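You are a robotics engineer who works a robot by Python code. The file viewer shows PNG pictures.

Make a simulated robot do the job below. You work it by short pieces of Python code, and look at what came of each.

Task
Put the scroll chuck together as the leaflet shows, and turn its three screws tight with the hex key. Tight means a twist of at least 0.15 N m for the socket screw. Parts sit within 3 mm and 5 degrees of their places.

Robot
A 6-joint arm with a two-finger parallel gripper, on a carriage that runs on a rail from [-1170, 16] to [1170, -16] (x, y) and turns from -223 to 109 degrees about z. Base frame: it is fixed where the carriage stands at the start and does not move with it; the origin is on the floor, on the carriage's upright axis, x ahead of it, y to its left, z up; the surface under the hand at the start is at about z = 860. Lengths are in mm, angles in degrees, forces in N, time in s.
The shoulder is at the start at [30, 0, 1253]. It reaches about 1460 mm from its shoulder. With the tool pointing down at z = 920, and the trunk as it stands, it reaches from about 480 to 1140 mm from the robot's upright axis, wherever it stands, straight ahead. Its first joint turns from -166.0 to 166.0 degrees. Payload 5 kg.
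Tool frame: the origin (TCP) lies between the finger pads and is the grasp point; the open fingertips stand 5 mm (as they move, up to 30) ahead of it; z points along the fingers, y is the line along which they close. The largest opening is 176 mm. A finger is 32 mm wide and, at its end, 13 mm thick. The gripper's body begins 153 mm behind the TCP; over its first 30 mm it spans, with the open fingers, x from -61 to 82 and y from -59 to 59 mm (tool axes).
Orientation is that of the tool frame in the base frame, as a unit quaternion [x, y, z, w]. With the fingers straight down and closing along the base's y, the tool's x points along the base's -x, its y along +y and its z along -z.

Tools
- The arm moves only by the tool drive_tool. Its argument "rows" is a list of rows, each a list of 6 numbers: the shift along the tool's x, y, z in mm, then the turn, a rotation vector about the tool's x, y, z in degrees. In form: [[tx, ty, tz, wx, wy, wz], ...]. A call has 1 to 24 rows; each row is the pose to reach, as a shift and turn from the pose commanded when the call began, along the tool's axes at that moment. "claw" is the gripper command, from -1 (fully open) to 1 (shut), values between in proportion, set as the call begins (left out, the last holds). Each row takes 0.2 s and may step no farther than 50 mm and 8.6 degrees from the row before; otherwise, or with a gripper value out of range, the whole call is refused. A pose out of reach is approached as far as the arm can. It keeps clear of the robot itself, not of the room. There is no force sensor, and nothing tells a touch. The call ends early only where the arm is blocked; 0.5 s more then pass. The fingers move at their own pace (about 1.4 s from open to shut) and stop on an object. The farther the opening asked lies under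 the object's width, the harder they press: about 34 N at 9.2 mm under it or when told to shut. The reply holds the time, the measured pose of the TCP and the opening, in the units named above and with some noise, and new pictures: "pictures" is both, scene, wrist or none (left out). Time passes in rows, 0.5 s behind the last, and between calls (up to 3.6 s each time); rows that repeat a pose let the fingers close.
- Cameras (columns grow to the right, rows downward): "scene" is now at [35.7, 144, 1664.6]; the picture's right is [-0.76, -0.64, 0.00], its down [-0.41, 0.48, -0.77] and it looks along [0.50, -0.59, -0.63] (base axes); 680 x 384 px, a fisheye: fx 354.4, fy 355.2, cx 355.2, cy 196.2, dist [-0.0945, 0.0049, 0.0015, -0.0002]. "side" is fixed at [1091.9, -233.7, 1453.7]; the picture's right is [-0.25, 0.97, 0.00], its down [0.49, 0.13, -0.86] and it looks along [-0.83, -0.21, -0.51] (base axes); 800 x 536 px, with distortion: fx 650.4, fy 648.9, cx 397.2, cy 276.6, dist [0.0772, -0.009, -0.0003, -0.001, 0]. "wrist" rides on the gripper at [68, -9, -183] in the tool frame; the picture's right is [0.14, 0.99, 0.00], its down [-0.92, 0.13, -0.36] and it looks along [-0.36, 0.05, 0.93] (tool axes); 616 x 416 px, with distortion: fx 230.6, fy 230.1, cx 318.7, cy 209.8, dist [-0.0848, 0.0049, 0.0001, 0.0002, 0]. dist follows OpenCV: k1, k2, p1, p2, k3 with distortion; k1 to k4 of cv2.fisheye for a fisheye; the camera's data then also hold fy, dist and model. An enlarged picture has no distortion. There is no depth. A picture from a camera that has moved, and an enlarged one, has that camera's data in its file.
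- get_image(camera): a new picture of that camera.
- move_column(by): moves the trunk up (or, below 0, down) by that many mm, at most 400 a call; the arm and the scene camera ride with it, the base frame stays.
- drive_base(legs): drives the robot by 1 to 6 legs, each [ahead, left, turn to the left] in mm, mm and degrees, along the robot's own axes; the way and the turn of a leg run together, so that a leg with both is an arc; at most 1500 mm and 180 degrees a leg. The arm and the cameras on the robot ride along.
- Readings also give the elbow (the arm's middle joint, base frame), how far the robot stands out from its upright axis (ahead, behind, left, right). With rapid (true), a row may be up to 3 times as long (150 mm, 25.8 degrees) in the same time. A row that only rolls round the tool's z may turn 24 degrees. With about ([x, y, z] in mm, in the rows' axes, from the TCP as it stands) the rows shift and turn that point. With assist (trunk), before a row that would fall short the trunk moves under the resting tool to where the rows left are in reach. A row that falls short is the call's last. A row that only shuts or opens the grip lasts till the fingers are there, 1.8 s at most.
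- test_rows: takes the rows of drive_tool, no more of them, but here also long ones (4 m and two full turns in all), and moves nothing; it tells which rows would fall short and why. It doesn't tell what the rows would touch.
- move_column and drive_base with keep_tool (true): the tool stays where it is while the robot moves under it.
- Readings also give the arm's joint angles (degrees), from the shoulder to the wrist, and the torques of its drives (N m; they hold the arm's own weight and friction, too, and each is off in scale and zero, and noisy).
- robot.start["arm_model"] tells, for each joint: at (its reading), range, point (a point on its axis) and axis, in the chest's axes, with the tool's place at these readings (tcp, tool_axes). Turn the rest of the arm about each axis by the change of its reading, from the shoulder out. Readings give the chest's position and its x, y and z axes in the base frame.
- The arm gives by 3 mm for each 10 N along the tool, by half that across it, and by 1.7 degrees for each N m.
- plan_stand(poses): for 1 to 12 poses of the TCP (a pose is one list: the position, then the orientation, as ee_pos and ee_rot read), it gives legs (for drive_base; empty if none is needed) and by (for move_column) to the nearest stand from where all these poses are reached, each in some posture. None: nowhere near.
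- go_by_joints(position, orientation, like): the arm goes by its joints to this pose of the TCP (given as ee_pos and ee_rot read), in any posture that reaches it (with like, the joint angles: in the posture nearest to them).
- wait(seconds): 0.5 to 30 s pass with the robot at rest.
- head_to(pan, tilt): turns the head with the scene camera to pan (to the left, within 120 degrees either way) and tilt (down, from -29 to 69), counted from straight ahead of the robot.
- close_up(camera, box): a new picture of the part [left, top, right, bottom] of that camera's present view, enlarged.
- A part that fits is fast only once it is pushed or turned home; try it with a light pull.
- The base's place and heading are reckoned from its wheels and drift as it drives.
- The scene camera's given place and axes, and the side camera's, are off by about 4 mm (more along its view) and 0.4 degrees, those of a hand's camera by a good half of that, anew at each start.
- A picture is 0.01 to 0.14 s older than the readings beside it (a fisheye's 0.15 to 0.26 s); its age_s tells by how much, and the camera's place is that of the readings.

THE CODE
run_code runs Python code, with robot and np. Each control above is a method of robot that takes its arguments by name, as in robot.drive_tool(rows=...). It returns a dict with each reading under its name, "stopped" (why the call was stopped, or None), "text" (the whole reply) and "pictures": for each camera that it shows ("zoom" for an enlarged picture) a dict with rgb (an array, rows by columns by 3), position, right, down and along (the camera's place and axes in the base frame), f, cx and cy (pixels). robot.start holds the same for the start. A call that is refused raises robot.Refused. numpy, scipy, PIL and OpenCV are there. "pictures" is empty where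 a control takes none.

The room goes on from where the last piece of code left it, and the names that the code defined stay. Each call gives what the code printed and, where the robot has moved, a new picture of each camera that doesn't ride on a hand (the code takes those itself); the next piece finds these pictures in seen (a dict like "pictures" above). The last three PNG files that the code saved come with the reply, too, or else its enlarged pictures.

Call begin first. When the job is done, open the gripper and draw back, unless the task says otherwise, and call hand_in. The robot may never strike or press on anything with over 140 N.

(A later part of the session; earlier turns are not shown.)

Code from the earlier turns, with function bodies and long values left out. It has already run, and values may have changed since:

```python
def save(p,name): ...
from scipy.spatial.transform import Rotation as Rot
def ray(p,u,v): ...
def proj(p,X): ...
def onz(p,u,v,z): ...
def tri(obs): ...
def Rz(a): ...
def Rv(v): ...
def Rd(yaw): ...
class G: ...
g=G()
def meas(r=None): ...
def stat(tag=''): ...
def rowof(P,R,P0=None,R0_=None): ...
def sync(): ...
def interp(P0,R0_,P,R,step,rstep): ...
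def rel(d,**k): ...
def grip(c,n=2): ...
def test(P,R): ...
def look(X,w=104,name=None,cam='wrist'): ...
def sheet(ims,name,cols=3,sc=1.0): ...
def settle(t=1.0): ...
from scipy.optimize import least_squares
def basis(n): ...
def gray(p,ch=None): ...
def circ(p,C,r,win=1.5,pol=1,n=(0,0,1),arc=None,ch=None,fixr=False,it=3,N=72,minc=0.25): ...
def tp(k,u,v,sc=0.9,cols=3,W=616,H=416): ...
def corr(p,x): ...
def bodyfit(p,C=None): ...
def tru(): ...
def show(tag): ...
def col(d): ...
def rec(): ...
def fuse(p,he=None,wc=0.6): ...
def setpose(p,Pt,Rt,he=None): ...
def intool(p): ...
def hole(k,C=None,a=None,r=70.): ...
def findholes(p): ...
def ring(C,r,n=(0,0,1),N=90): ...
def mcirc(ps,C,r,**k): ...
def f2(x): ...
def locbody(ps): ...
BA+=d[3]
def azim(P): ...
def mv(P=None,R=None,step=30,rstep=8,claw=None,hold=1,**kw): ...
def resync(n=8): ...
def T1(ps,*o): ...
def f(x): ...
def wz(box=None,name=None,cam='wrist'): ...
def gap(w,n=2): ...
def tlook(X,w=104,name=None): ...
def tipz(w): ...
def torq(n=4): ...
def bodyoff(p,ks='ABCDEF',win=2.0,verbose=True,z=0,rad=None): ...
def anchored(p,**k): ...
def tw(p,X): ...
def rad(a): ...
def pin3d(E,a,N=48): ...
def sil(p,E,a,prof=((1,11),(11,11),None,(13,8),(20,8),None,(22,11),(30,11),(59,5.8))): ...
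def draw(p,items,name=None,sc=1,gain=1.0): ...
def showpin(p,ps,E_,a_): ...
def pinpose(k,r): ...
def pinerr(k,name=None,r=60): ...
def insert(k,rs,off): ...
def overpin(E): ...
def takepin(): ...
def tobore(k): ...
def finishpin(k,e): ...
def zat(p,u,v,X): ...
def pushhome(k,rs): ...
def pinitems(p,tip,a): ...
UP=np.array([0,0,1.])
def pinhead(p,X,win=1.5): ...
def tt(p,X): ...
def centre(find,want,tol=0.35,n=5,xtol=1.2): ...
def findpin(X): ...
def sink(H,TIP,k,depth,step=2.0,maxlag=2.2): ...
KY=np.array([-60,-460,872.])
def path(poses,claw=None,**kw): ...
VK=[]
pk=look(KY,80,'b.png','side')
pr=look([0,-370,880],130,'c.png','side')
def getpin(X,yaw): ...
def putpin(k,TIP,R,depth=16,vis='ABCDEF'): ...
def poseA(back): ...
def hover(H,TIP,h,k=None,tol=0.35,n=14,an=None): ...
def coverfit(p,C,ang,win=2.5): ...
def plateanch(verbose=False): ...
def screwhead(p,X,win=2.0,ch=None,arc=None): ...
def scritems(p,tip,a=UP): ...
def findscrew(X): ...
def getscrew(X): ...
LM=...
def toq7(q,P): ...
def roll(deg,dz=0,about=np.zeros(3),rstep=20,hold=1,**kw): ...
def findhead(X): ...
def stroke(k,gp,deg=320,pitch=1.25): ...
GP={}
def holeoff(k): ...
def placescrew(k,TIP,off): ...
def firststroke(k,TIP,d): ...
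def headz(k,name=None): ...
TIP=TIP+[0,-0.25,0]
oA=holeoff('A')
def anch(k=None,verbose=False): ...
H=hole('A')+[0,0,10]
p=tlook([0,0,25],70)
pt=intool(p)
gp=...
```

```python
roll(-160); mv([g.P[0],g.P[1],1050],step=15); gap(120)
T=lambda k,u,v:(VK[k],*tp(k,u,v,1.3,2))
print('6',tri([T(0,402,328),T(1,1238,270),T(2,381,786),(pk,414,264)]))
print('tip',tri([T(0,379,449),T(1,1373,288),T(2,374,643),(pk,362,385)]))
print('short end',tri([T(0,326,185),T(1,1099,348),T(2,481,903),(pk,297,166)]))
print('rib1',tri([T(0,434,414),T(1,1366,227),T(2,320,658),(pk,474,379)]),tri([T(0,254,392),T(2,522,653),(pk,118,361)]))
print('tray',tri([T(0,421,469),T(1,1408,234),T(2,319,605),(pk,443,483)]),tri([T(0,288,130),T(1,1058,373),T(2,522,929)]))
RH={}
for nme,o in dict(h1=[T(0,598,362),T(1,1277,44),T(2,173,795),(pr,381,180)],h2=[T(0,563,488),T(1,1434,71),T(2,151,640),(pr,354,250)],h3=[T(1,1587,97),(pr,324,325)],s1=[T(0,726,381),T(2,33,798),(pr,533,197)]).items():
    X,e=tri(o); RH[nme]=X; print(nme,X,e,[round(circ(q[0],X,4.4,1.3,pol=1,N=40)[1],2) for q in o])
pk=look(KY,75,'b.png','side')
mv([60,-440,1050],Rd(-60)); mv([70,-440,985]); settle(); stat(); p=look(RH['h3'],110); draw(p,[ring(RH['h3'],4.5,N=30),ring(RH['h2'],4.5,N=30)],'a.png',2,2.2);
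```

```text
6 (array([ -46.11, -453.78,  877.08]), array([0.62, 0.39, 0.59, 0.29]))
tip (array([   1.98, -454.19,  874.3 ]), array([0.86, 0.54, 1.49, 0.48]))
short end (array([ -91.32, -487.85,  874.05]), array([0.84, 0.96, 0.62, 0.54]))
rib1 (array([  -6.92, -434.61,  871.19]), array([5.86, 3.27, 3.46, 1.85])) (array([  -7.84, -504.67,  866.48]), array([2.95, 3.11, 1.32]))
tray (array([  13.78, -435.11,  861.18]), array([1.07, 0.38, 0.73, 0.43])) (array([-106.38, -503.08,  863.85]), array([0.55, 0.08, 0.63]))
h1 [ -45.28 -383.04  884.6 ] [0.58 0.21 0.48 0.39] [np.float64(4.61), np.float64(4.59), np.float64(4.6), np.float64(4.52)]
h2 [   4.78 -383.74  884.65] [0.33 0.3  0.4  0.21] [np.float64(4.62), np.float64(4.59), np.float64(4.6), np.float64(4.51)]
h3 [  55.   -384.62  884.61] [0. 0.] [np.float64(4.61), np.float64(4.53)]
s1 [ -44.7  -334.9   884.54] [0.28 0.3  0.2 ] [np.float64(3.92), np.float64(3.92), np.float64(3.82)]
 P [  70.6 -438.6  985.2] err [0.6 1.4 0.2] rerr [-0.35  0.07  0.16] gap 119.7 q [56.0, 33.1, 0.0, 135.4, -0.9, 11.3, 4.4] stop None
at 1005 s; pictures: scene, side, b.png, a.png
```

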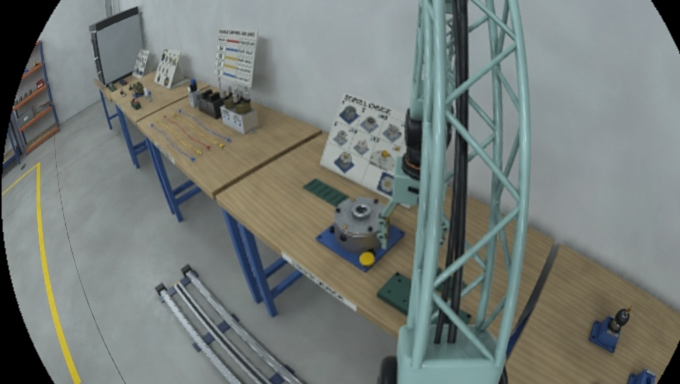

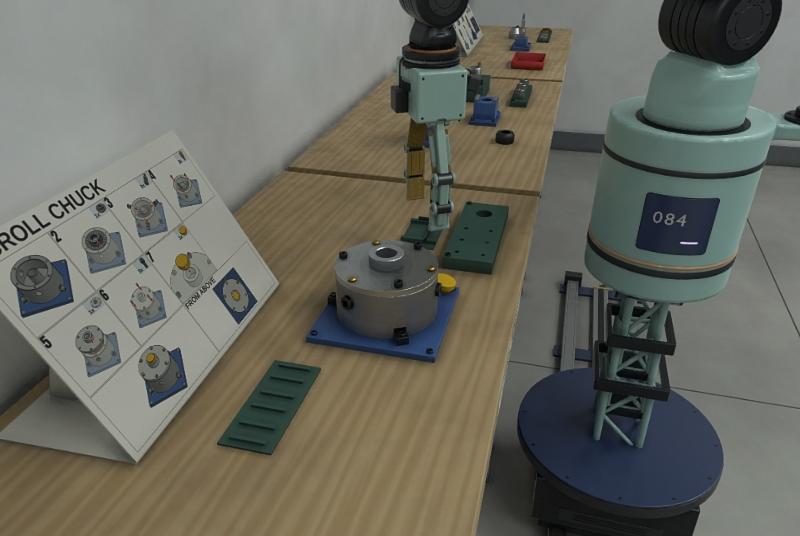

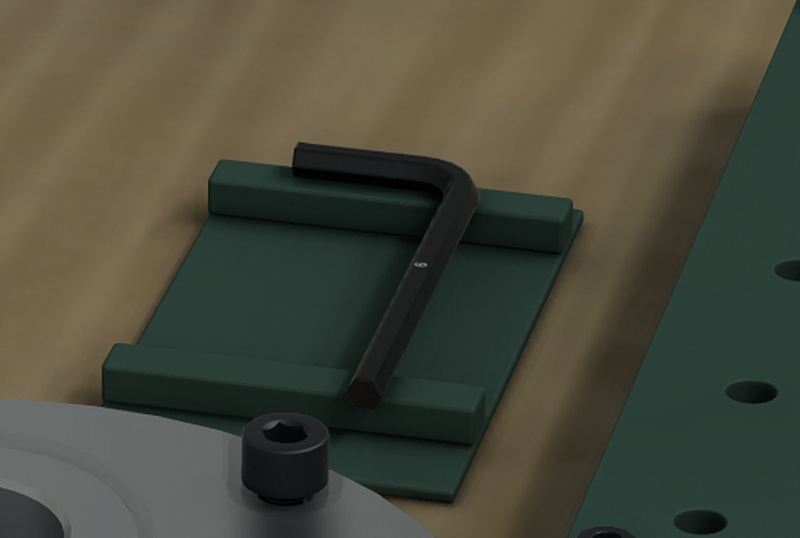

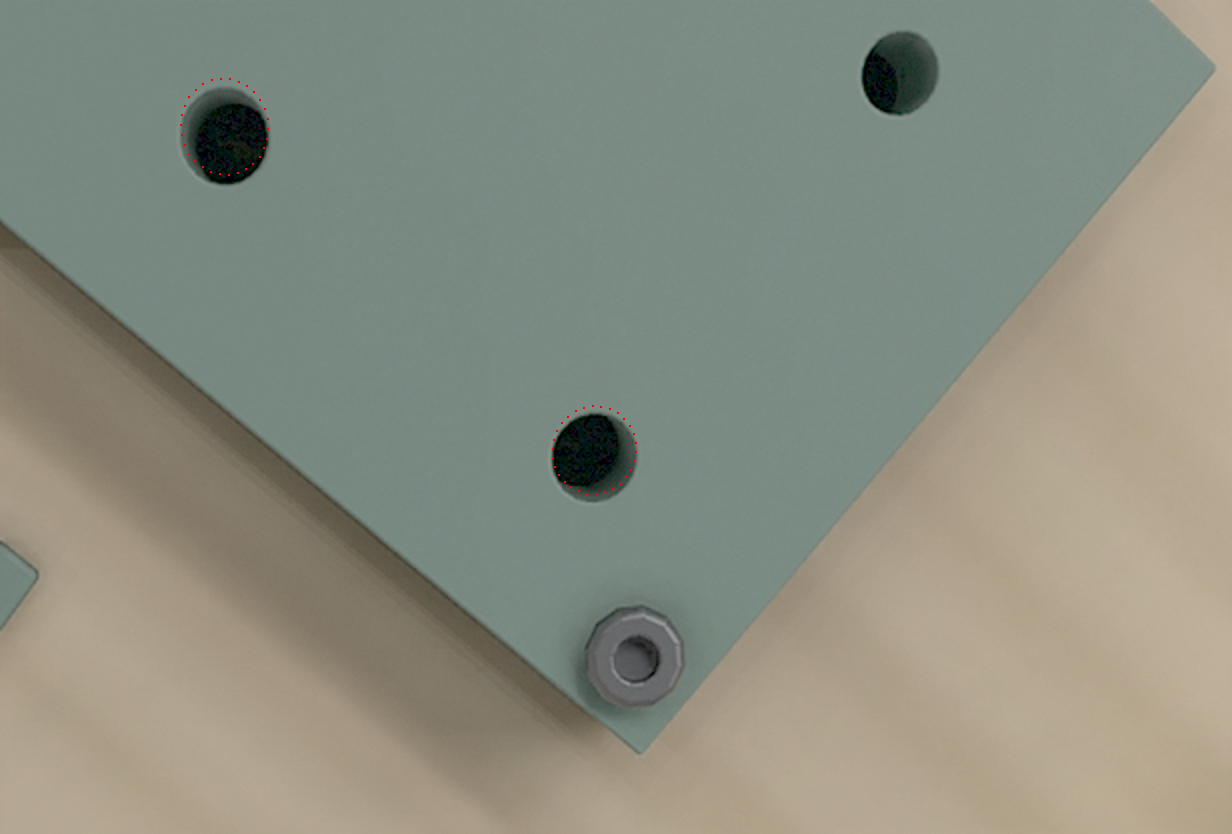

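```python
AM=robot.start['arm_model']
def fk(q):
    M=np.eye(4)
    for i in range(7):
        ax=np.array(AM['axis'][i],float)
        if not ax.any(): continue
        R=Rv(ax/np.linalg.norm(ax)*(q[i]-AM['at'][i])); p=np.array(AM['point'][i],float); T=np.eye(4);T[:3,:3]=R;T[:3,3]=p-R@p; M=M@T
    Rc=Rz(0.35); return np.array([-253,2.6,1250.6])+Rc@(M[:3,:3]@np.array(AM['tcp'])+M[:3,3]),Rc@M[:3,:3]@np.array(AM['tool_axes']).T
def ik(P,R,q0):
    idx=[0,1,3,4,5,6]
    def f(x):
        q=np.zeros(7);q[idx]=x;p,r=fk(q);return np.r_[p-P,np.degrees(Rot.from_matrix(r@R.T).as_rotvec())*5,(x-np.array(q0)[idx])*1e-3]
    q=np.zeros(7);q[idx]=least_squares(f,np.array(q0)[idx]).x;return q
def plan(ways):
    q=np.array(g.r['joint angles']);P0,R0_=g.P,g.R
    for P,R in ways:
        P=np.array(P,float);Q=[q]
        for p_,r_ in interp(P0,R0_,P,R,20,4): Q.append(ik(p_,r_,Q[-1]))
        Q=np.array(Q);q=Q[-1];P0,R0_=P,R; print(P.round(),q.round(),'max q4 %.0f |q5| %.0f |q7| %.0f min|q6| %.0f step %.0f'%(Q[:,3].max(),abs(Q[:,4]).max(),abs(Q[:,6]).max(),abs(Q[:,5]).min(),abs(np.diff(Q,axis=0)).max()))
print(fk(g.r['joint angles'])[0]-g.P)
R1=Rd(180+BA)@Rv([0,45,0]); L1=np.array([-56,-453.7,865.5]); P1=L1-R1@np.array([-16,0,25.9])
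KT=np.array([-16,0,25.9])+R1.T@(np.array([2,-454.4,874.2])-L1); KA=R1.T@rad(BA); print(P1,KT,KA)
H3=np.array([55.2,-385,884.6])
for y2 in (45,90):
    R2=Rd(y2)@Rv([0,-45,0]); P2=H3-[0,0,23]-R2@KT
    print('yaw',y2); plan([([0,-560,1060],Rd(-170)),([0,-560,1060],R1),(P1+[0,0,80],R1),(P1,R1),(P1+[0,0,80],R1),([0,-560,1080],R1),([0,-560,1080],R1@Rz(-90)),([0,-560,1080],R1@Rz(-180)),([0,-520,1060],R2),(P2+[0,0,70],R2),(P2,R2)])
```

```text
[6.08 3.35 0.24]
[ -63.   -453.6   895.13] [31.17 -0.16 60.76] [ 0.71 -0.    0.71]
yaw 45
[   0. -560. 1060.] [ 69.  29.   0. 124.  -0.  26. 102.] max q4 135 |q5| 1 |q7| 102 min|q6| 11 step 4
[   0. -560. 1060.] [ 92.  36.   0. 132.  78.  46.  16.] max q4 132 |q5| 78 |q7| 102 min|q6| 24 step 10
[ -63. -454.  975.] [100.  45.   0. 144.  90.  44. -13.] max q4 144 |q5| 90 |q7| 16 min|q6| 44 step 4
[ -63. -454.  895.] [100.  54.   0. 143.  99.  45. -24.] max q4 144 |q5| 99 |q7| 24 min|q6| 44 step 3
[ -63. -454.  975.] [100.  45.   0. 144.  90.  44. -13.] max q4 144 |q5| 99 |q7| 24 min|q6| 44 step 3
[   0. -560. 1080.] [ 92.  34.   0. 132.  76.  47.  19.] max q4 144 |q5| 90 |q7| 19 min|q6| 44 step 4
[   0. -560. 1080.] [ 92.  34.   0. 132.  76.  47. -71.] max q4 132 |q5| 76 |q7| 71 min|q6| 47 step 4
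[   0. -560. 1080.] [  92.   34.    0.  132.   76.   47. -161.] max q4 132 |q5| 76 |q7| 161 min|q6| 47 step 4
[   0. -520. 1060.] [  86.   41.    0.  115.   38.   62. -160.] max q4 132 |q5| 76 |q7| 161 min|q6| 47 step 4
[  40. -400.  997.] [  81.   43.    0.  130.   50.   49. -173.] max q4 130 |q5| 50 |q7| 173 min|q6| 49 step 2
[  40. -400.  927.] [  81.   50.    0.  129.   54.   45. -179.] max q4 130 |q5| 54 |q7| 179 min|q6| 45 step 2
yaw 90
[   0. -560. 1060.] [ 69.  29.   0. 124.  -0.  26. 102.] max q4 135 |q5| 1 |q7| 102 min|q6| 11 step 4
[   0. -560. 1060.] [ 92.  36.   0. 132.  78.  46.  16.] max q4 132 |q5| 78 |q7| 102 min|q6| 24 step 10
[ -63. -454.  975.] [100.  45.   0. 144.  90.  44. -13.] max q4 144 |q5| 90 |q7| 16 min|q6| 44 step 4
[ -63. -454.  895.] [100.  54.   0. 143.  99.  45. -24.] max q4 144 |q5| 99 |q7| 24 min|q6| 44 step 3
[ -63. -454.  975.] [100.  45.   0. 144.  90.  44. -13.] max q4 144 |q5| 99 |q7| 24 min|q6| 44 step 3
[   0. -560. 1080.] [ 92.  34.   0. 132.  76.  47.  19.] max q4 144 |q5| 90 |q7| 19 min|q6| 44 step 4
[   0. -560. 1080.] [ 92.  34.   0. 132.  76.  47. -71.] max q4 132 |q5| 76 |q7| 71 min|q6| 47 step 4
[   0. -560. 1080.] [  92.   34.    0.  132.   76.   47. -161.] max q4 132 |q5| 76 |q7| 161 min|q6| 47 step 4
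[   0. -520. 1060.] [  74.   46.    0.  101.   12.   77. -171.] max q4 132 |q5| 76 |q7| 171 min|q6| 47 step 5
[  55. -406.  997.] [  67.   47.    0.  114.   18.   63. -172.] max q4 114 |q5| 18 |q7| 172 min|q6| 63 step 2
[  55. -406.  927.] [  67.   53.    0.  113.   19.   58. -174.] max q4 114 |q5| 19 |q7| 174 min|q6| 58 step 1
at 1005 s; pictures: none, as the robot has not moved
```

```python
for y2 in (110,120,135):
    R2=Rd(y2)@Rv([0,-45,0]); P2=H3-[0,0,23]-R2@KT
    print('yaw',y2); plan([([0,-560,1060],Rd(-170)),([0,-560,1060],R1),([0,-560,1080],R1@Rz(-90)),([0,-560,1080],R1@Rz(-160)),([0,-520,1060],R2),(P2+[0,0,70],R2),(P2,R2)])
gap(22); mv([60,-460,1060]); mv([0,-560,1060],Rd(-170)); mv(R=R1,rstep=3); stat(); mv(P1+[0,0,80],step=15); mv(P1+[0,0,25],step=10); settle(); stat()
KEY=dict(tip=np.array([2,-454.4,874.2]))
def keyitems(tip,a,b,w=3.46):
    "a: from bend to tip, b: along the short arm"
    tip=np.array(tip,float); out=[]
    for s_ in (-w,w):
        out.append(np.array([tip-a*t+b*s_ for t in np.arange(0,82,1.0)]+[tip-a*(93+s_)+b*t for t in np.arange(12,34.5,1.0)]))
    n=np.cross(a,b); out.append(np.array([tip+3.46*(b*np.cos(t)+n*np.sin(t)) for t in np.radians(np.arange(0,360,60))]))
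    return out
ka=rad(BA);kb=rad(BA-90)
p=look([-40,-458,874],140); draw(p,keyitems(KEY['tip'],ka,kb),'a.png',2,1.6); ps=look(KY,90,None,'side'); draw(ps,keyitems(KEY['tip'],ka,kb),'b.png',1,1.5);
```

```text
yaw 110
[   0. -560. 1060.] [ 69.  29.   0. 124.  -0.  26. 102.] max q4 135 |q5| 1 |q7| 102 min|q6| 11 step 4
[   0. -560. 1060.] [ 92.  36.   0. 132.  78.  46.  16.] max q4 132 |q5| 78 |q7| 102 min|q6| 24 step 10
[   0. -560. 1080.] [ 92.  34.   0. 132.  76.  47. -71.] max q4 132 |q5| 78 |q7| 71 min|q6| 46 step 4
[   0. -560. 1080.] [  92.   34.    0.  132.   76.   47. -141.] max q4 132 |q5| 76 |q7| 141 min|q6| 47 step 4
[   0. -520. 1060.] [  68.   47.    0.   99.    2.   79. -179.] max q4 132 |q5| 76 |q7| 179 min|q6| 47 step 4
[  62. -405.  997.] [  60.   48.    0.  110.    8.   66. -176.] max q4 110 |q5| 8 |q7| 179 min|q6| 66 step 2
[  62. -405.  927.] [  60.   54.    0.  110.    8.   61. -177.] max q4 110 |q5| 8 |q7| 177 min|q6| 61 step 1
yaw 120
[   0. -560. 1060.] [ 69.  29.   0. 124.  -0.  26. 102.] max q4 135 |q5| 1 |q7| 102 min|q6| 11 step 4
[   0. -560. 1060.] [ 92.  36.   0. 132.  78.  46.  16.] max q4 132 |q5| 78 |q7| 102 min|q6| 24 step 10
[   0. -560. 1080.] [ 92.  34.   0. 132.  76.  47. -71.] max q4 132 |q5| 78 |q7| 71 min|q6| 46 step 4
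[   0. -560. 1080.] [  92.   34.    0.  132.   76.   47. -141.] max q4 132 |q5| 76 |q7| 141 min|q6| 47 step 4
[   0. -520. 1060.] [  65.   47.    0.  100.   -4.   79. -183.] max q4 132 |q5| 76 |q7| 183 min|q6| 47 step 4
[  66. -403.  997.] [  57.   48.    0.  110.    3.   67. -179.] max q4 110 |q5| 4 |q7| 183 min|q6| 67 step 1
[  66. -403.  927.] [  57.   54.    0.  109.    3.   62. -179.] max q4 110 |q5| 3 |q7| 179 min|q6| 62 step 1
yaw 135
[   0. -560. 1060.] [ 69.  29.   0. 124.  -0.  26. 102.] max q4 135 |q5| 1 |q7| 102 min|q6| 11 step 4
[   0. -560. 1060.] [ 92.  36.   0. 132.  78.  46.  16.] max q4 132 |q5| 78 |q7| 102 min|q6| 24 step 10
[   0. -560. 1080.] [ 92.  34.   0. 132.  76.  47. -71.] max q4 132 |q5| 78 |q7| 71 min|q6| 46 step 4
[   0. -560. 1080.] [  92.   34.    0.  132.   76.   47. -141.] max q4 132 |q5| 76 |q7| 141 min|q6| 47 step 4
[   0. -520. 1060.] [  61.   46.    0.  101.  -11.   77. -189.] max q4 132 |q5| 76 |q7| 189 min|q6| 47 step 4
[  70. -400.  997.] [  51.   48.    0.  110.   -5.   67. -182.] max q4 110 |q5| 11 |q7| 189 min|q6| 67 step 1
[  70. -400.  927.] [  51.   54.    0.  109.   -5.   62. -182.] max q4 110 |q5| 5 |q7| 182 min|q6| 62 step 1
 P [   0.6 -559.9 1060.5] err [0.6 0.1 0.5] rerr [-0.12  0.08 -0.07] gap 22.4 q [90.7, 36.2, 0.0, 132.2, 78.6, 46.0, 16.0] stop None
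 P [ -62.8 -453.4  918.3] err [ 0.2  0.2 -1.8] rerr [-0.12 -0.03 -0.07] gap 22.4 q [99.0, 51.4, 0.0, 143.4, 96.5, 44.8, -21.1] stop None
at 1019 s; pictures: scene, side, a.png, b.png
```

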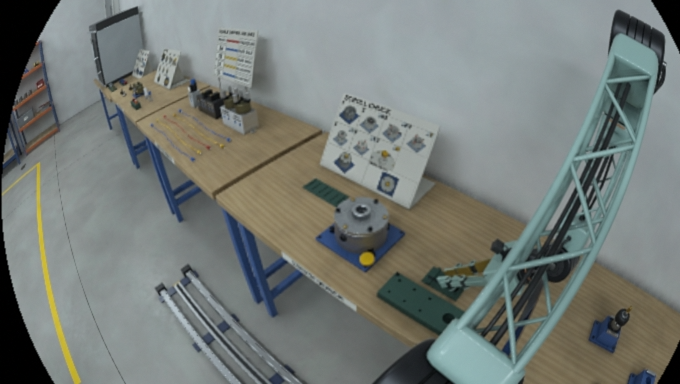

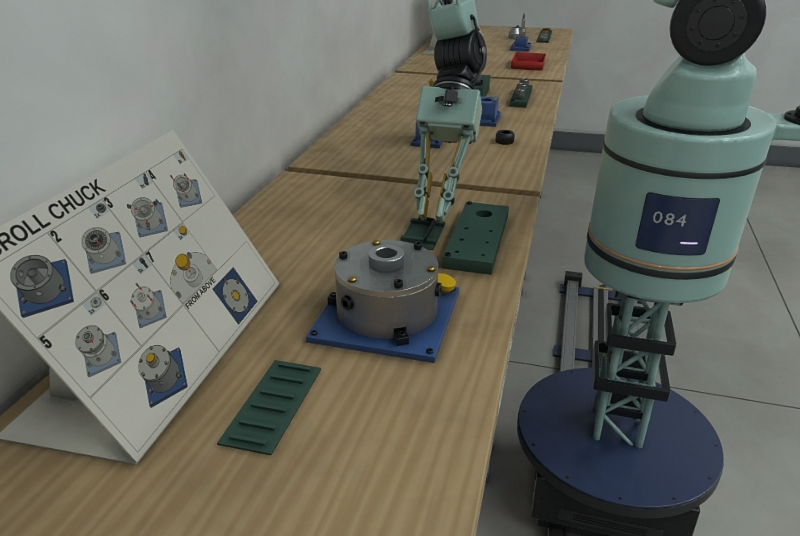

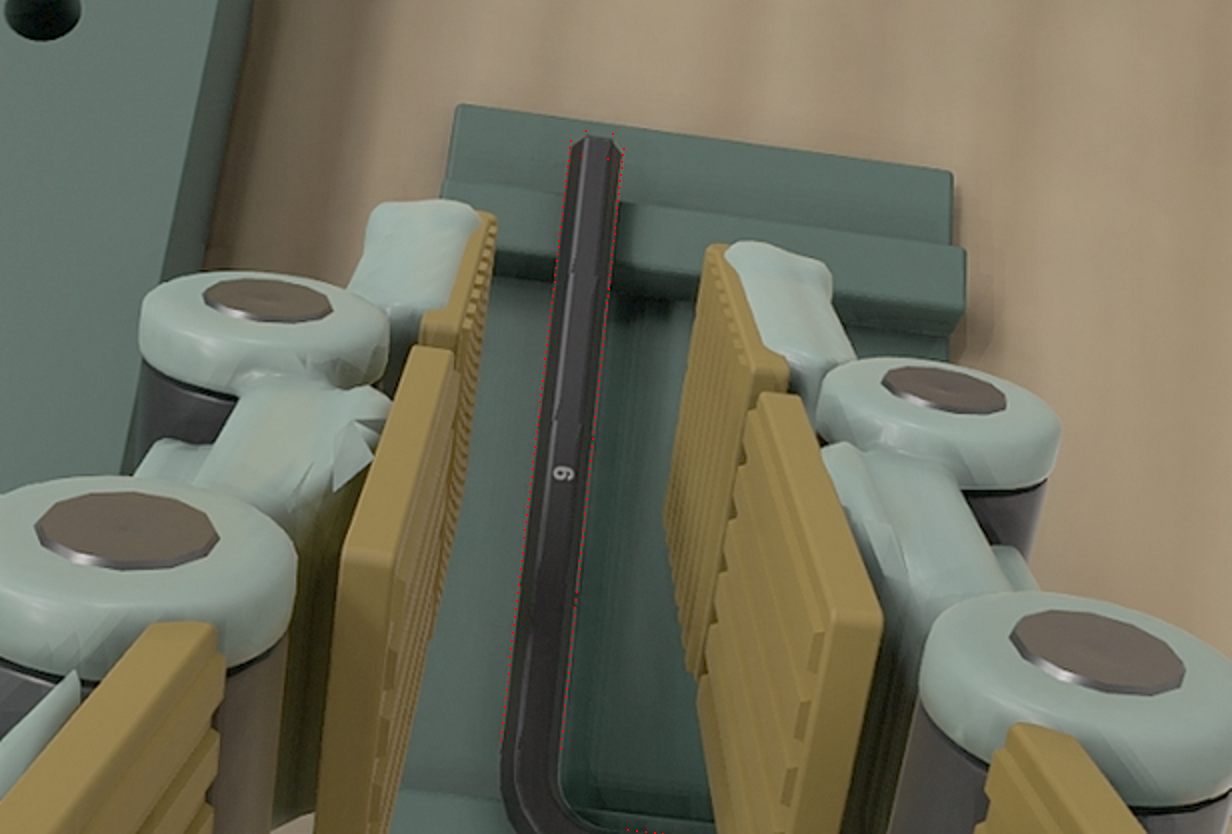

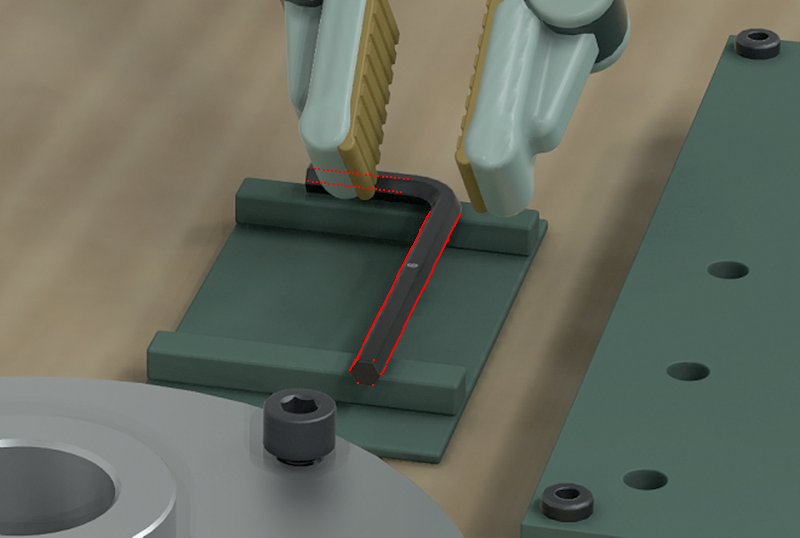

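```python
for y2 in (5,15,25):
    R2=Rd(y2)@Rv([0,-45,0]); P2=H3-[0,0,23]-R2@KT
    print('yaw',y2); plan([(P1+[0,0,80],R1),([30,-480,1020],R1),([30,-480,1020],R1@Rz(80)),([30,-480,1020],R1@Rz(160)),([40,-430,1000],R2),(P2+[0,0,50],R2),(P2,R2)])
```

```text
yaw 5
[ -63. -454.  975.] [100.  45.   0. 144.  90.  44. -13.] max q4 144 |q5| 96 |q7| 21 min|q6| 44 step 3
[  30. -480. 1020.] [ 88.  39.   0. 142.  94.  45.  -2.] max q4 144 |q5| 94 |q7| 13 min|q6| 44 step 2
[  30. -480. 1020.] [ 88.  39.   0. 142.  94.  45.  78.] max q4 142 |q5| 94 |q7| 78 min|q6| 45 step 4
[  30. -480. 1020.] [ 88.  39.   0. 142.  94.  45. 158.] max q4 142 |q5| 94 |q7| 158 min|q6| 45 step 4
[  40. -430. 1000.] [ 87.  41.   0. 145.  95.  45. 171.] max q4 145 |q5| 95 |q7| 171 min|q6| 45 step 3
[  34. -387.  977.] [ 87.  45.   0. 150. 103.  47. 159.] max q4 150 |q5| 103 |q7| 171 min|q6| 45 step 4
[  34. -387.  927.] [ 87.  52.   0. 149. 108.  48. 151.] max q4 150 |q5| 108 |q7| 159 min|q6| 47 step 3
yaw 15
[ -63. -454.  975.] [100.  45.   0. 144.  90.  44. -13.] max q4 144 |q5| 96 |q7| 21 min|q6| 44 step 3
[  30. -480. 1020.] [ 88.  39.   0. 142.  94.  45.  -2.] max q4 144 |q5| 94 |q7| 13 min|q6| 44 step 2
[  30. -480. 1020.] [ 88.  39.   0. 142.  94.  45.  78.] max q4 142 |q5| 94 |q7| 78 min|q6| 45 step 4
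[  30. -480. 1020.] [ 88.  39.   0. 142.  94.  45. 158.] max q4 142 |q5| 94 |q7| 158 min|q6| 45 step 4
[  40. -430. 1000.] [ 86.  42.   0. 140.  81.  45. 178.] max q4 142 |q5| 94 |q7| 178 min|q6| 44 step 5
[  35. -390.  977.] [ 87.  44.   0. 145.  88.  44. 167.] max q4 145 |q5| 88 |q7| 178 min|q6| 44 step 4
[  35. -390.  927.] [ 87.  51.   0. 144.  94.  44. 159.] max q4 145 |q5| 94 |q7| 167 min|q6| 44 step 3
yaw 25
[ -63. -454.  975.] [100.  45.   0. 144.  90.  44. -13.] max q4 144 |q5| 96 |q7| 21 min|q6| 44 step 3
[  30. -480. 1020.] [ 88.  39.   0. 142.  94.  45.  -2.] max q4 144 |q5| 94 |q7| 13 min|q6| 44 step 2
[  30. -480. 1020.] [ 88.  39.   0. 142.  94.  45.  78.] max q4 142 |q5| 94 |q7| 78 min|q6| 45 step 4
[  30. -480. 1020.] [ 88.  39.   0. 142.  94.  45. 158.] max q4 142 |q5| 94 |q7| 158 min|q6| 45 step 4
[  40. -430. 1000.] [ 85.  42.   0. 135.  68.  46. 183.] max q4 142 |q5| 94 |q7| 183 min|q6| 44 step 6
[  36. -394.  977.] [ 85.  44.   0. 140.  74.  44. 175.] max q4 140 |q5| 74 |q7| 183 min|q6| 44 step 3
[  36. -394.  927.] [ 85.  50.   0. 139.  79.  43. 168.] max q4 140 |q5| 79 |q7| 175 min|q6| 43 step 2
at 1019 s; pictures: none, as the robot has not moved
```

```python
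g.dz=0
_fk=fk
def fk(q):
    p,r=_fk(q); return p+[-6,-3.3,g.dz],r
for dz,y2 in ((0,18),(110,18),(110,5)):
    g.dz=dz; R2=Rd(y2)@Rv([0,-45,0]); P2=H3-[0,0,23]-R2@KT
    print('trunk',dz,'yaw',y2); plan([(P1,R1),([30,-460,1000],R1),([30,-460,1000],R1@Rz(80)),([30,-460,1000],R1@Rz(160)),(P2+[0,0,50],R2),(P2,R2)])
for dz in (0,-120,-200):
    g.dz=dz; Rv_=Rd(100)@Rv([0,5.6,0])
    print('trunk',dz); q=ik(np.array([52,-376,955.]),Rv_,[55,35,0,140,0,10,-150]); print(q.round(), ik(np.array([52,-376,1010.]),Rv_,q).round())
g.dz=0
```

```text
trunk 0 yaw 18
[ -63. -454.  895.] [ 99.  54.   0. 143. 100.  45. -25.] max q4 144 |q5| 100 |q7| 25 min|q6| 45 step 2
[  30. -460. 1000.] [ 87.  41.   0. 145. 100.  46.  -9.] max q4 145 |q5| 100 |q7| 25 min|q6| 45 step 2
[  30. -460. 1000.] [ 87.  41.   0. 145. 100.  46.  71.] max q4 145 |q5| 100 |q7| 71 min|q6| 46 step 4
[  30. -460. 1000.] [ 87.  41.   0. 145. 100.  46. 151.] max q4 145 |q5| 100 |q7| 151 min|q6| 46 step 4
[  35. -391.  977.] [ 85.  44.   0. 144.  85.  44. 169.] max q4 145 |q5| 100 |q7| 169 min|q6| 44 step 4
[  35. -391.  927.] [ 85.  50.   0. 143.  91.  44. 161.] max q4 144 |q5| 91 |q7| 169 min|q6| 44 step 3
trunk 110 yaw 18
[ -63. -454.  895.] [ 99.  67.   0. 138. 107.  47. -35.] max q4 143 |q5| 107 |q7| 35 min|q6| 45 step 14
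[  30. -460. 1000.] [ 87.  55.   0. 143. 110.  49. -24.] max q4 143 |q5| 110 |q7| 35 min|q6| 47 step 2
[  30. -460. 1000.] [ 87.  55.   0. 143. 110.  49.  56.] max q4 143 |q5| 110 |q7| 56 min|q6| 49 step 4
[  30. -460. 1000.] [ 87.  55.   0. 143. 110.  49. 136.] max q4 143 |q5| 110 |q7| 136 min|q6| 49 step 4
[  35. -391.  977.] [ 85.  57.   0. 141.  96.  44. 154.] max q4 143 |q5| 110 |q7| 154 min|q6| 44 step 4
[  35. -391.  927.] [ 85.  63.   0. 139. 100.  44. 149.] max q4 141 |q5| 100 |q7| 154 min|q6| 44 step 2
trunk 110 yaw 5
[ -63. -454.  895.] [ 99.  67.   0. 138. 107.  47. -35.] max q4 143 |q5| 107 |q7| 35 min|q6| 45 step 14
[  30. -460. 1000.] [ 87.  55.   0. 143. 110.  49. -24.] max q4 143 |q5| 110 |q7| 35 min|q6| 47 step 2
[  30. -460. 1000.] [ 87.  55.   0. 143. 110.  49.  56.] max q4 143 |q5| 110 |q7| 56 min|q6| 49 step 4
[  30. -460. 1000.] [ 87.  55.   0. 143. 110.  49. 136.] max q4 143 |q5| 110 |q7| 136 min|q6| 49 step 4
[  34. -387.  977.] [ 86.  60.   0. 148. 114.  51. 144.] max q4 148 |q5| 114 |q7| 144 min|q6| 49 step 2
[  34. -387.  927.] [ 86.  65.   0. 145. 116.  52. 140.] max q4 148 |q5| 116 |q7| 144 min|q6| 51 step 2
trunk 0
[  52.   35.    0.  147.   23.   -7. -174.] [ 52.  28.   0. 146. -61.   3. -90.]
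trunk -120
[  52.   20.    0.  144.  -13.   12. -138.] [  52.   14.    0.  141.   -8.   20. -144.]
trunk -200
[  52.   12.    0.  140.   -7.   24. -145.] [  52.    7.    0.  136.   -5.   32. -147.]
at 1019 s; pictures: none, as the robot has not moved
```

```python
gap(18); mv(P1+[0,0,0.5],step=5,hold=2); settle(0.5); stat()
p=look([-35,-458,874],120); A=draw(p,keyitems(KEY['tip'],ka,kb),None,1,1.6); ps=look(KY,70,None,'side'); B=draw(ps,keyitems(KEY['tip'],ka,kb),None,1,1.5); sheet([A,B],'c.png',2)
print(tt(p,KEY['tip']-ka*58))
gap(13); gap(9.5); grip(1); stat('closed'); rel([0,0,10],step=3); rel([0,0,40],step=10); settle(); stat()
KB=R1.T@kb
p=tlook(KT-KA*35,140); pt=intool(p); draw(pt,keyitems(KT,KA,KB),'a.png',2,1.6); ps=look(tw(p,KT-KA*50),90,None,'side'); draw(ps,keyitems(tw(p,KT),ka,kb),'b.png',1,1.5);
```

```text
P [ -63.9 -453.1  896.5] err [-0.9  0.5  0.9] rerr [-0.01 -0.03 -0.02] gap 18.4 q [99.1, 54.2, 0.0, 142.9, 98.6, 45.0, -24.3] stop None
[-10.19   0.07  20.49]
closed P [ -63.9 -453.1  896.3] err [-0.9  0.5  0.7] rerr [-0.01 -0.03 -0.02] gap 7.3 q [99.1, 54.2, 0.0, 142.9, 98.6, 45.0, -24.2] stop None
 P [ -62.8 -453.6  946.2] err [ 0.2 -0.   0.6] rerr [-0.12 -0.03 -0.07] gap 7.3 q [99.1, 48.2, 0.0, 144.0, 93.8, 44.5, -17.4] stop None
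at 1028 s; pictures: scene, side, c.png, a.png, b.png
```

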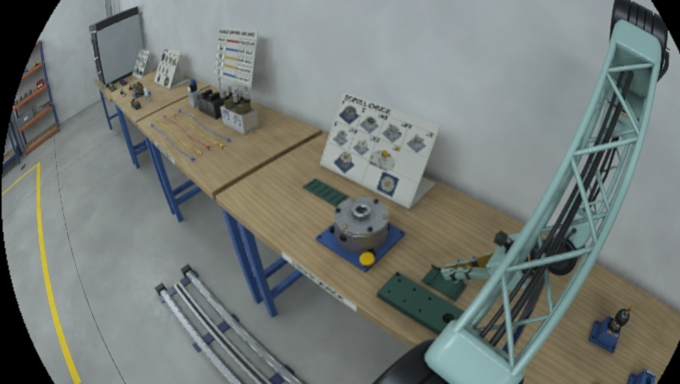

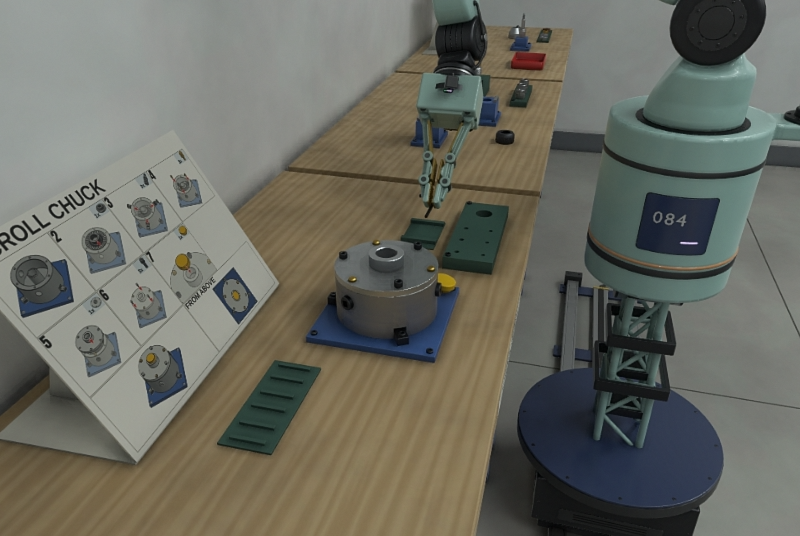

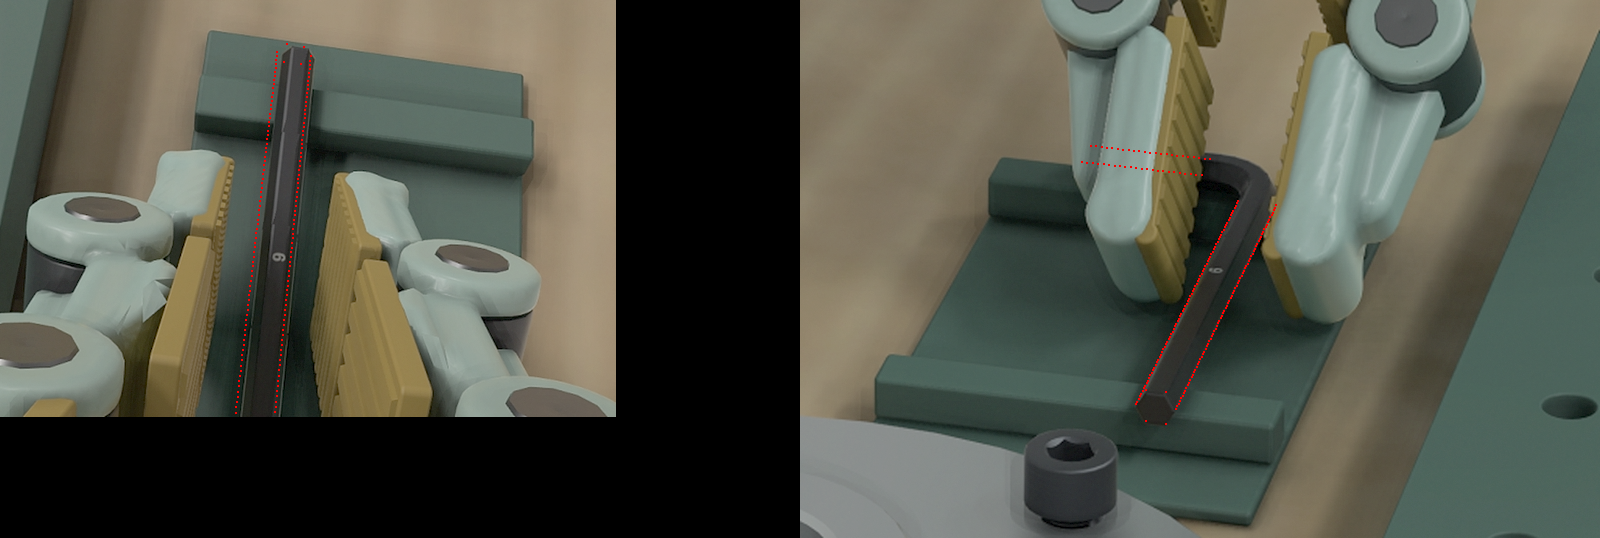

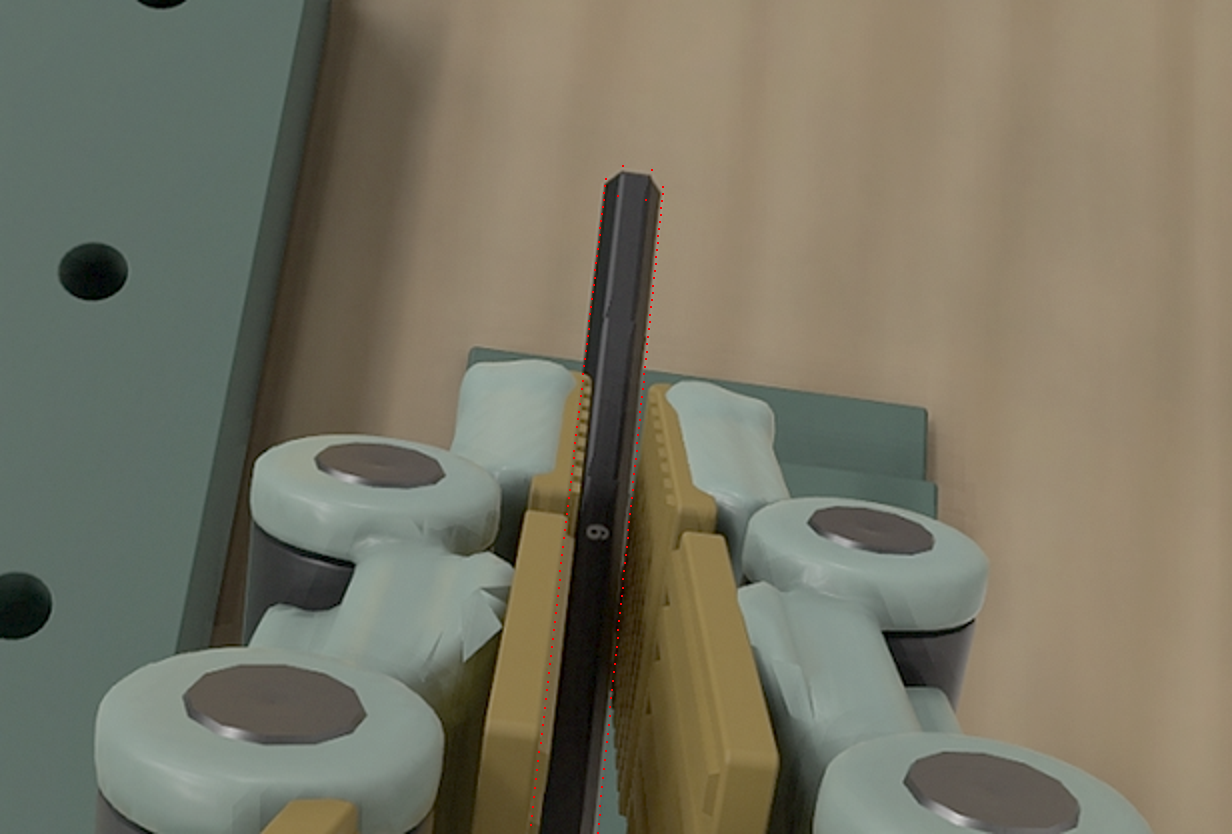

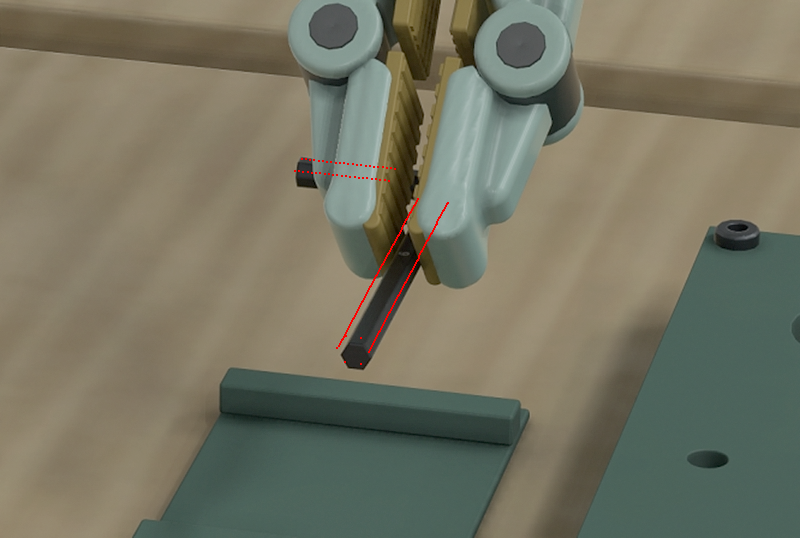

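```python
KT=KT+R1.T@np.array([-0.4,0,-0.7])
mv(P1+[0,0,100],step=15); mv([0,-500,1000],step=15)
col(100); settle(); stat('col'); g.dz=100
mv([30,-480,1010],step=15); stat()
R2=Rd(24)@Rv([0,-45,0]); P2=H3-R2@KT
plan([([30,-480,1010],R1@Rz(160)),(P2+[0,-20,50],R2),(P2+[0,0,5],R2),(P2-[0,0,24],R2)])
roll(160,rstep=8); mv(P2+[0,-20,45],R2,step=12,rstep=4); mv(P2+[0,0,20],step=8); mv(P2+[0,0,8],step=4,hold=2); settle(); stat()
def keyw(p): return tw(p,KT),p['tool'][1]@KA,p['tool'][1]@KB
p=look(H3+[0,0,15],100); draw(p,keyitems(*keyw(p))+[ring(H3,4.6,N=30)],'a.png',2,1.8); ps=look(H3+[0,0,45],120,None,'side'); draw(ps,keyitems(*keyw(p))+[ring(H3,4.6,N=30)],'b.png',1,1.5);
```

```text
col P [   0.7 -498.6 1099.7] err [ 0.7  1.4 -0.3] rerr [-0.16 -0.03  0.04] gap 7.3 q [91.0, 41.4, 0.0, 139.8, 90.7, 45.0, -1.8] stop None
 P [  30.1 -479.3 1008.2] err [ 0.1  0.7 -1.8] rerr [-0.16 -0.03  0.04] gap 7.3 q [87.6, 52.0, 0.0, 140.9, 105.4, 47.1, -17.9] stop None
[  30. -480. 1010.] [ 88.  52.   0. 141. 106.  47. 142.] max q4 141 |q5| 106 |q7| 142 min|q6| 47 step 4
[  35. -414.  999.] [ 85.  53.   0. 137.  81.  43. 166.] max q4 141 |q5| 106 |q7| 166 min|q6| 43 step 5
[  35. -394.  954.] [ 85.  58.   0. 138.  88.  42. 157.] max q4 138 |q5| 88 |q7| 166 min|q6| 42 step 3
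[  35. -394.  925.] [ 85.  61.   0. 136.  90.  42. 155.] max q4 138 |q5| 90 |q7| 157 min|q6| 42 step 2
 P [  35.4 -393.   956.5] err [ 0.   0.7 -0.7] rerr [-0.07 -0.38  0.19] gap 7.3 q [84.7, 57.8, 0.0, 137.3, 86.6, 42.2, 158.1] stop None
at 1046 s; pictures: scene, side, a.png, b.png
```

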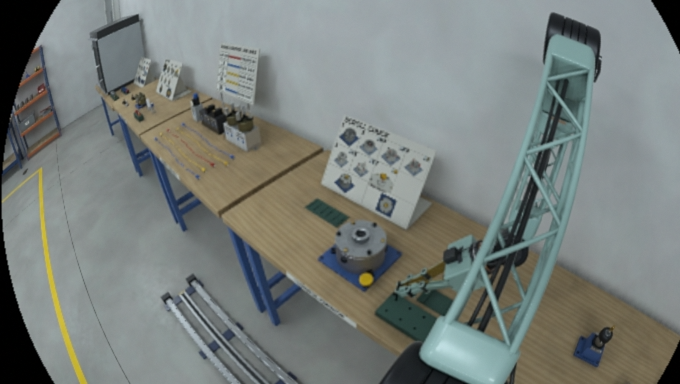

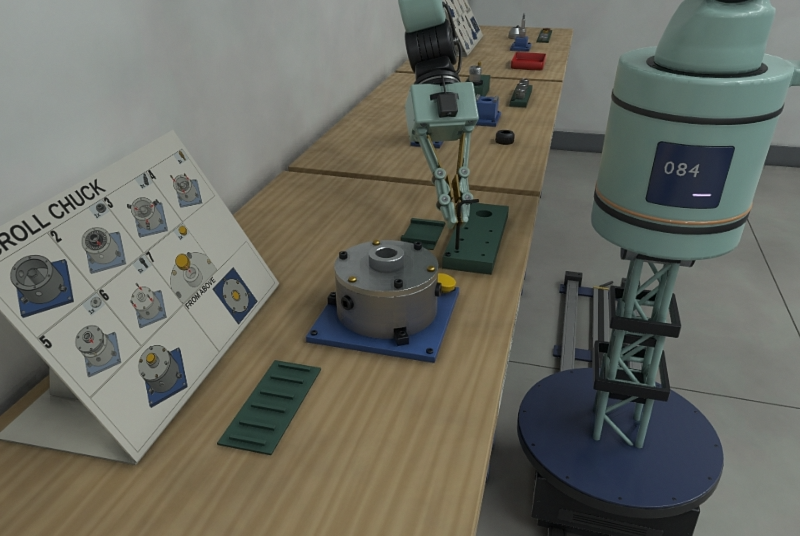

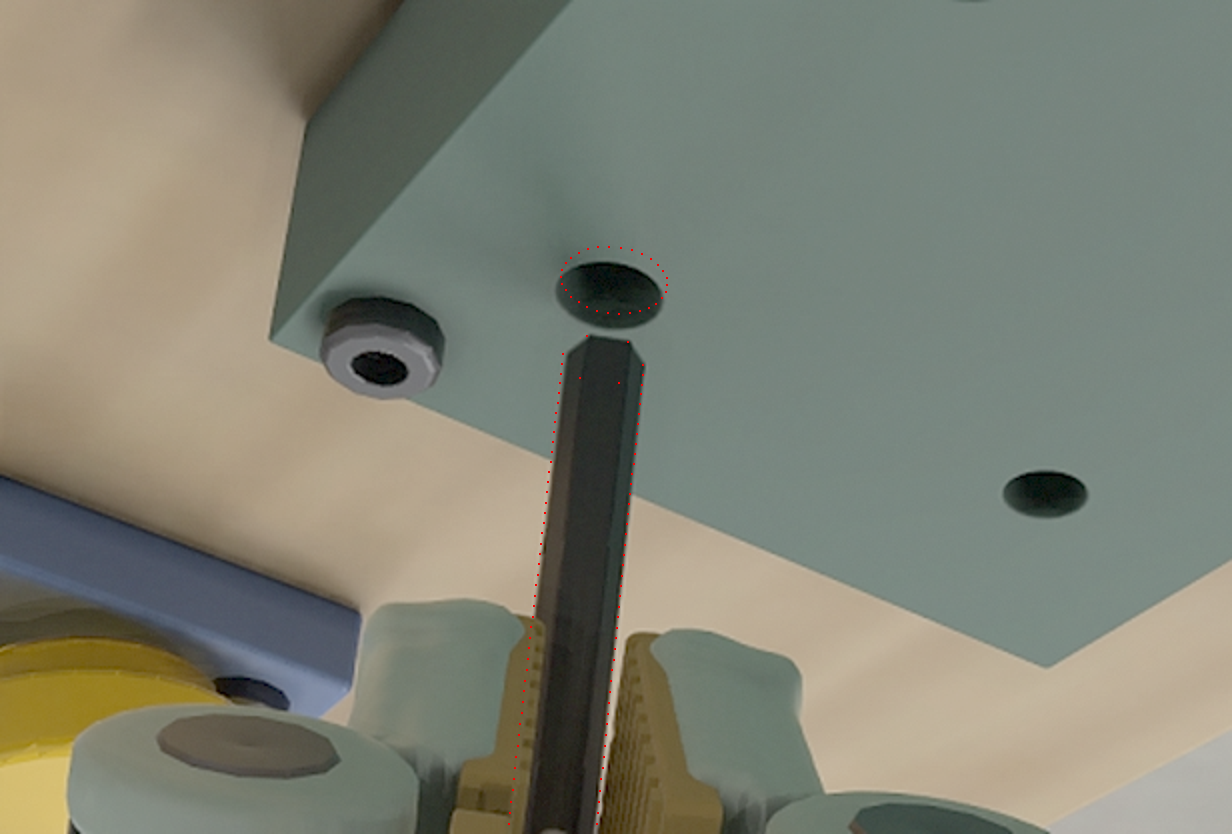

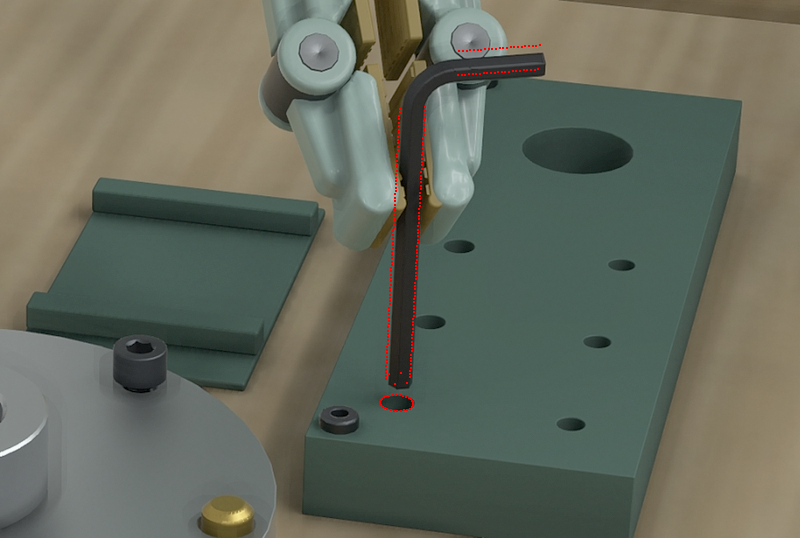

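```python
rel([0,0,-4],step=2,hold=2); settle(0.5)
p=look(H3+[0,0,5],50); ps=look(H3+[0,0,5],30,None,'side')
c=circ(p,H3,4.6,2.5,pol=1,fixr=True,it=4); cs=circ(ps,H3,4.6,1.5,pol=1,fixr=True,arc=[(-110,110)]); print(c,cs)
draw(p,keyitems(*keyw(p))+[ring(c[0],4.6,N=30)],'a.png',2,2); draw(ps,keyitems(*keyw(p))+[ring(cs[0],4.6,N=30)],'b.png',1,2);
```

```text
(array([  56.66, -384.45,  884.6 ]), 4.6, 0.058683262901626065, 0.7222222222222222) (array([  55.2 , -384.54,  884.6 ]), 4.6, 0.041037640259081964, 1.0)
at 1047 s; pictures: scene, side, a.png, b.png
```

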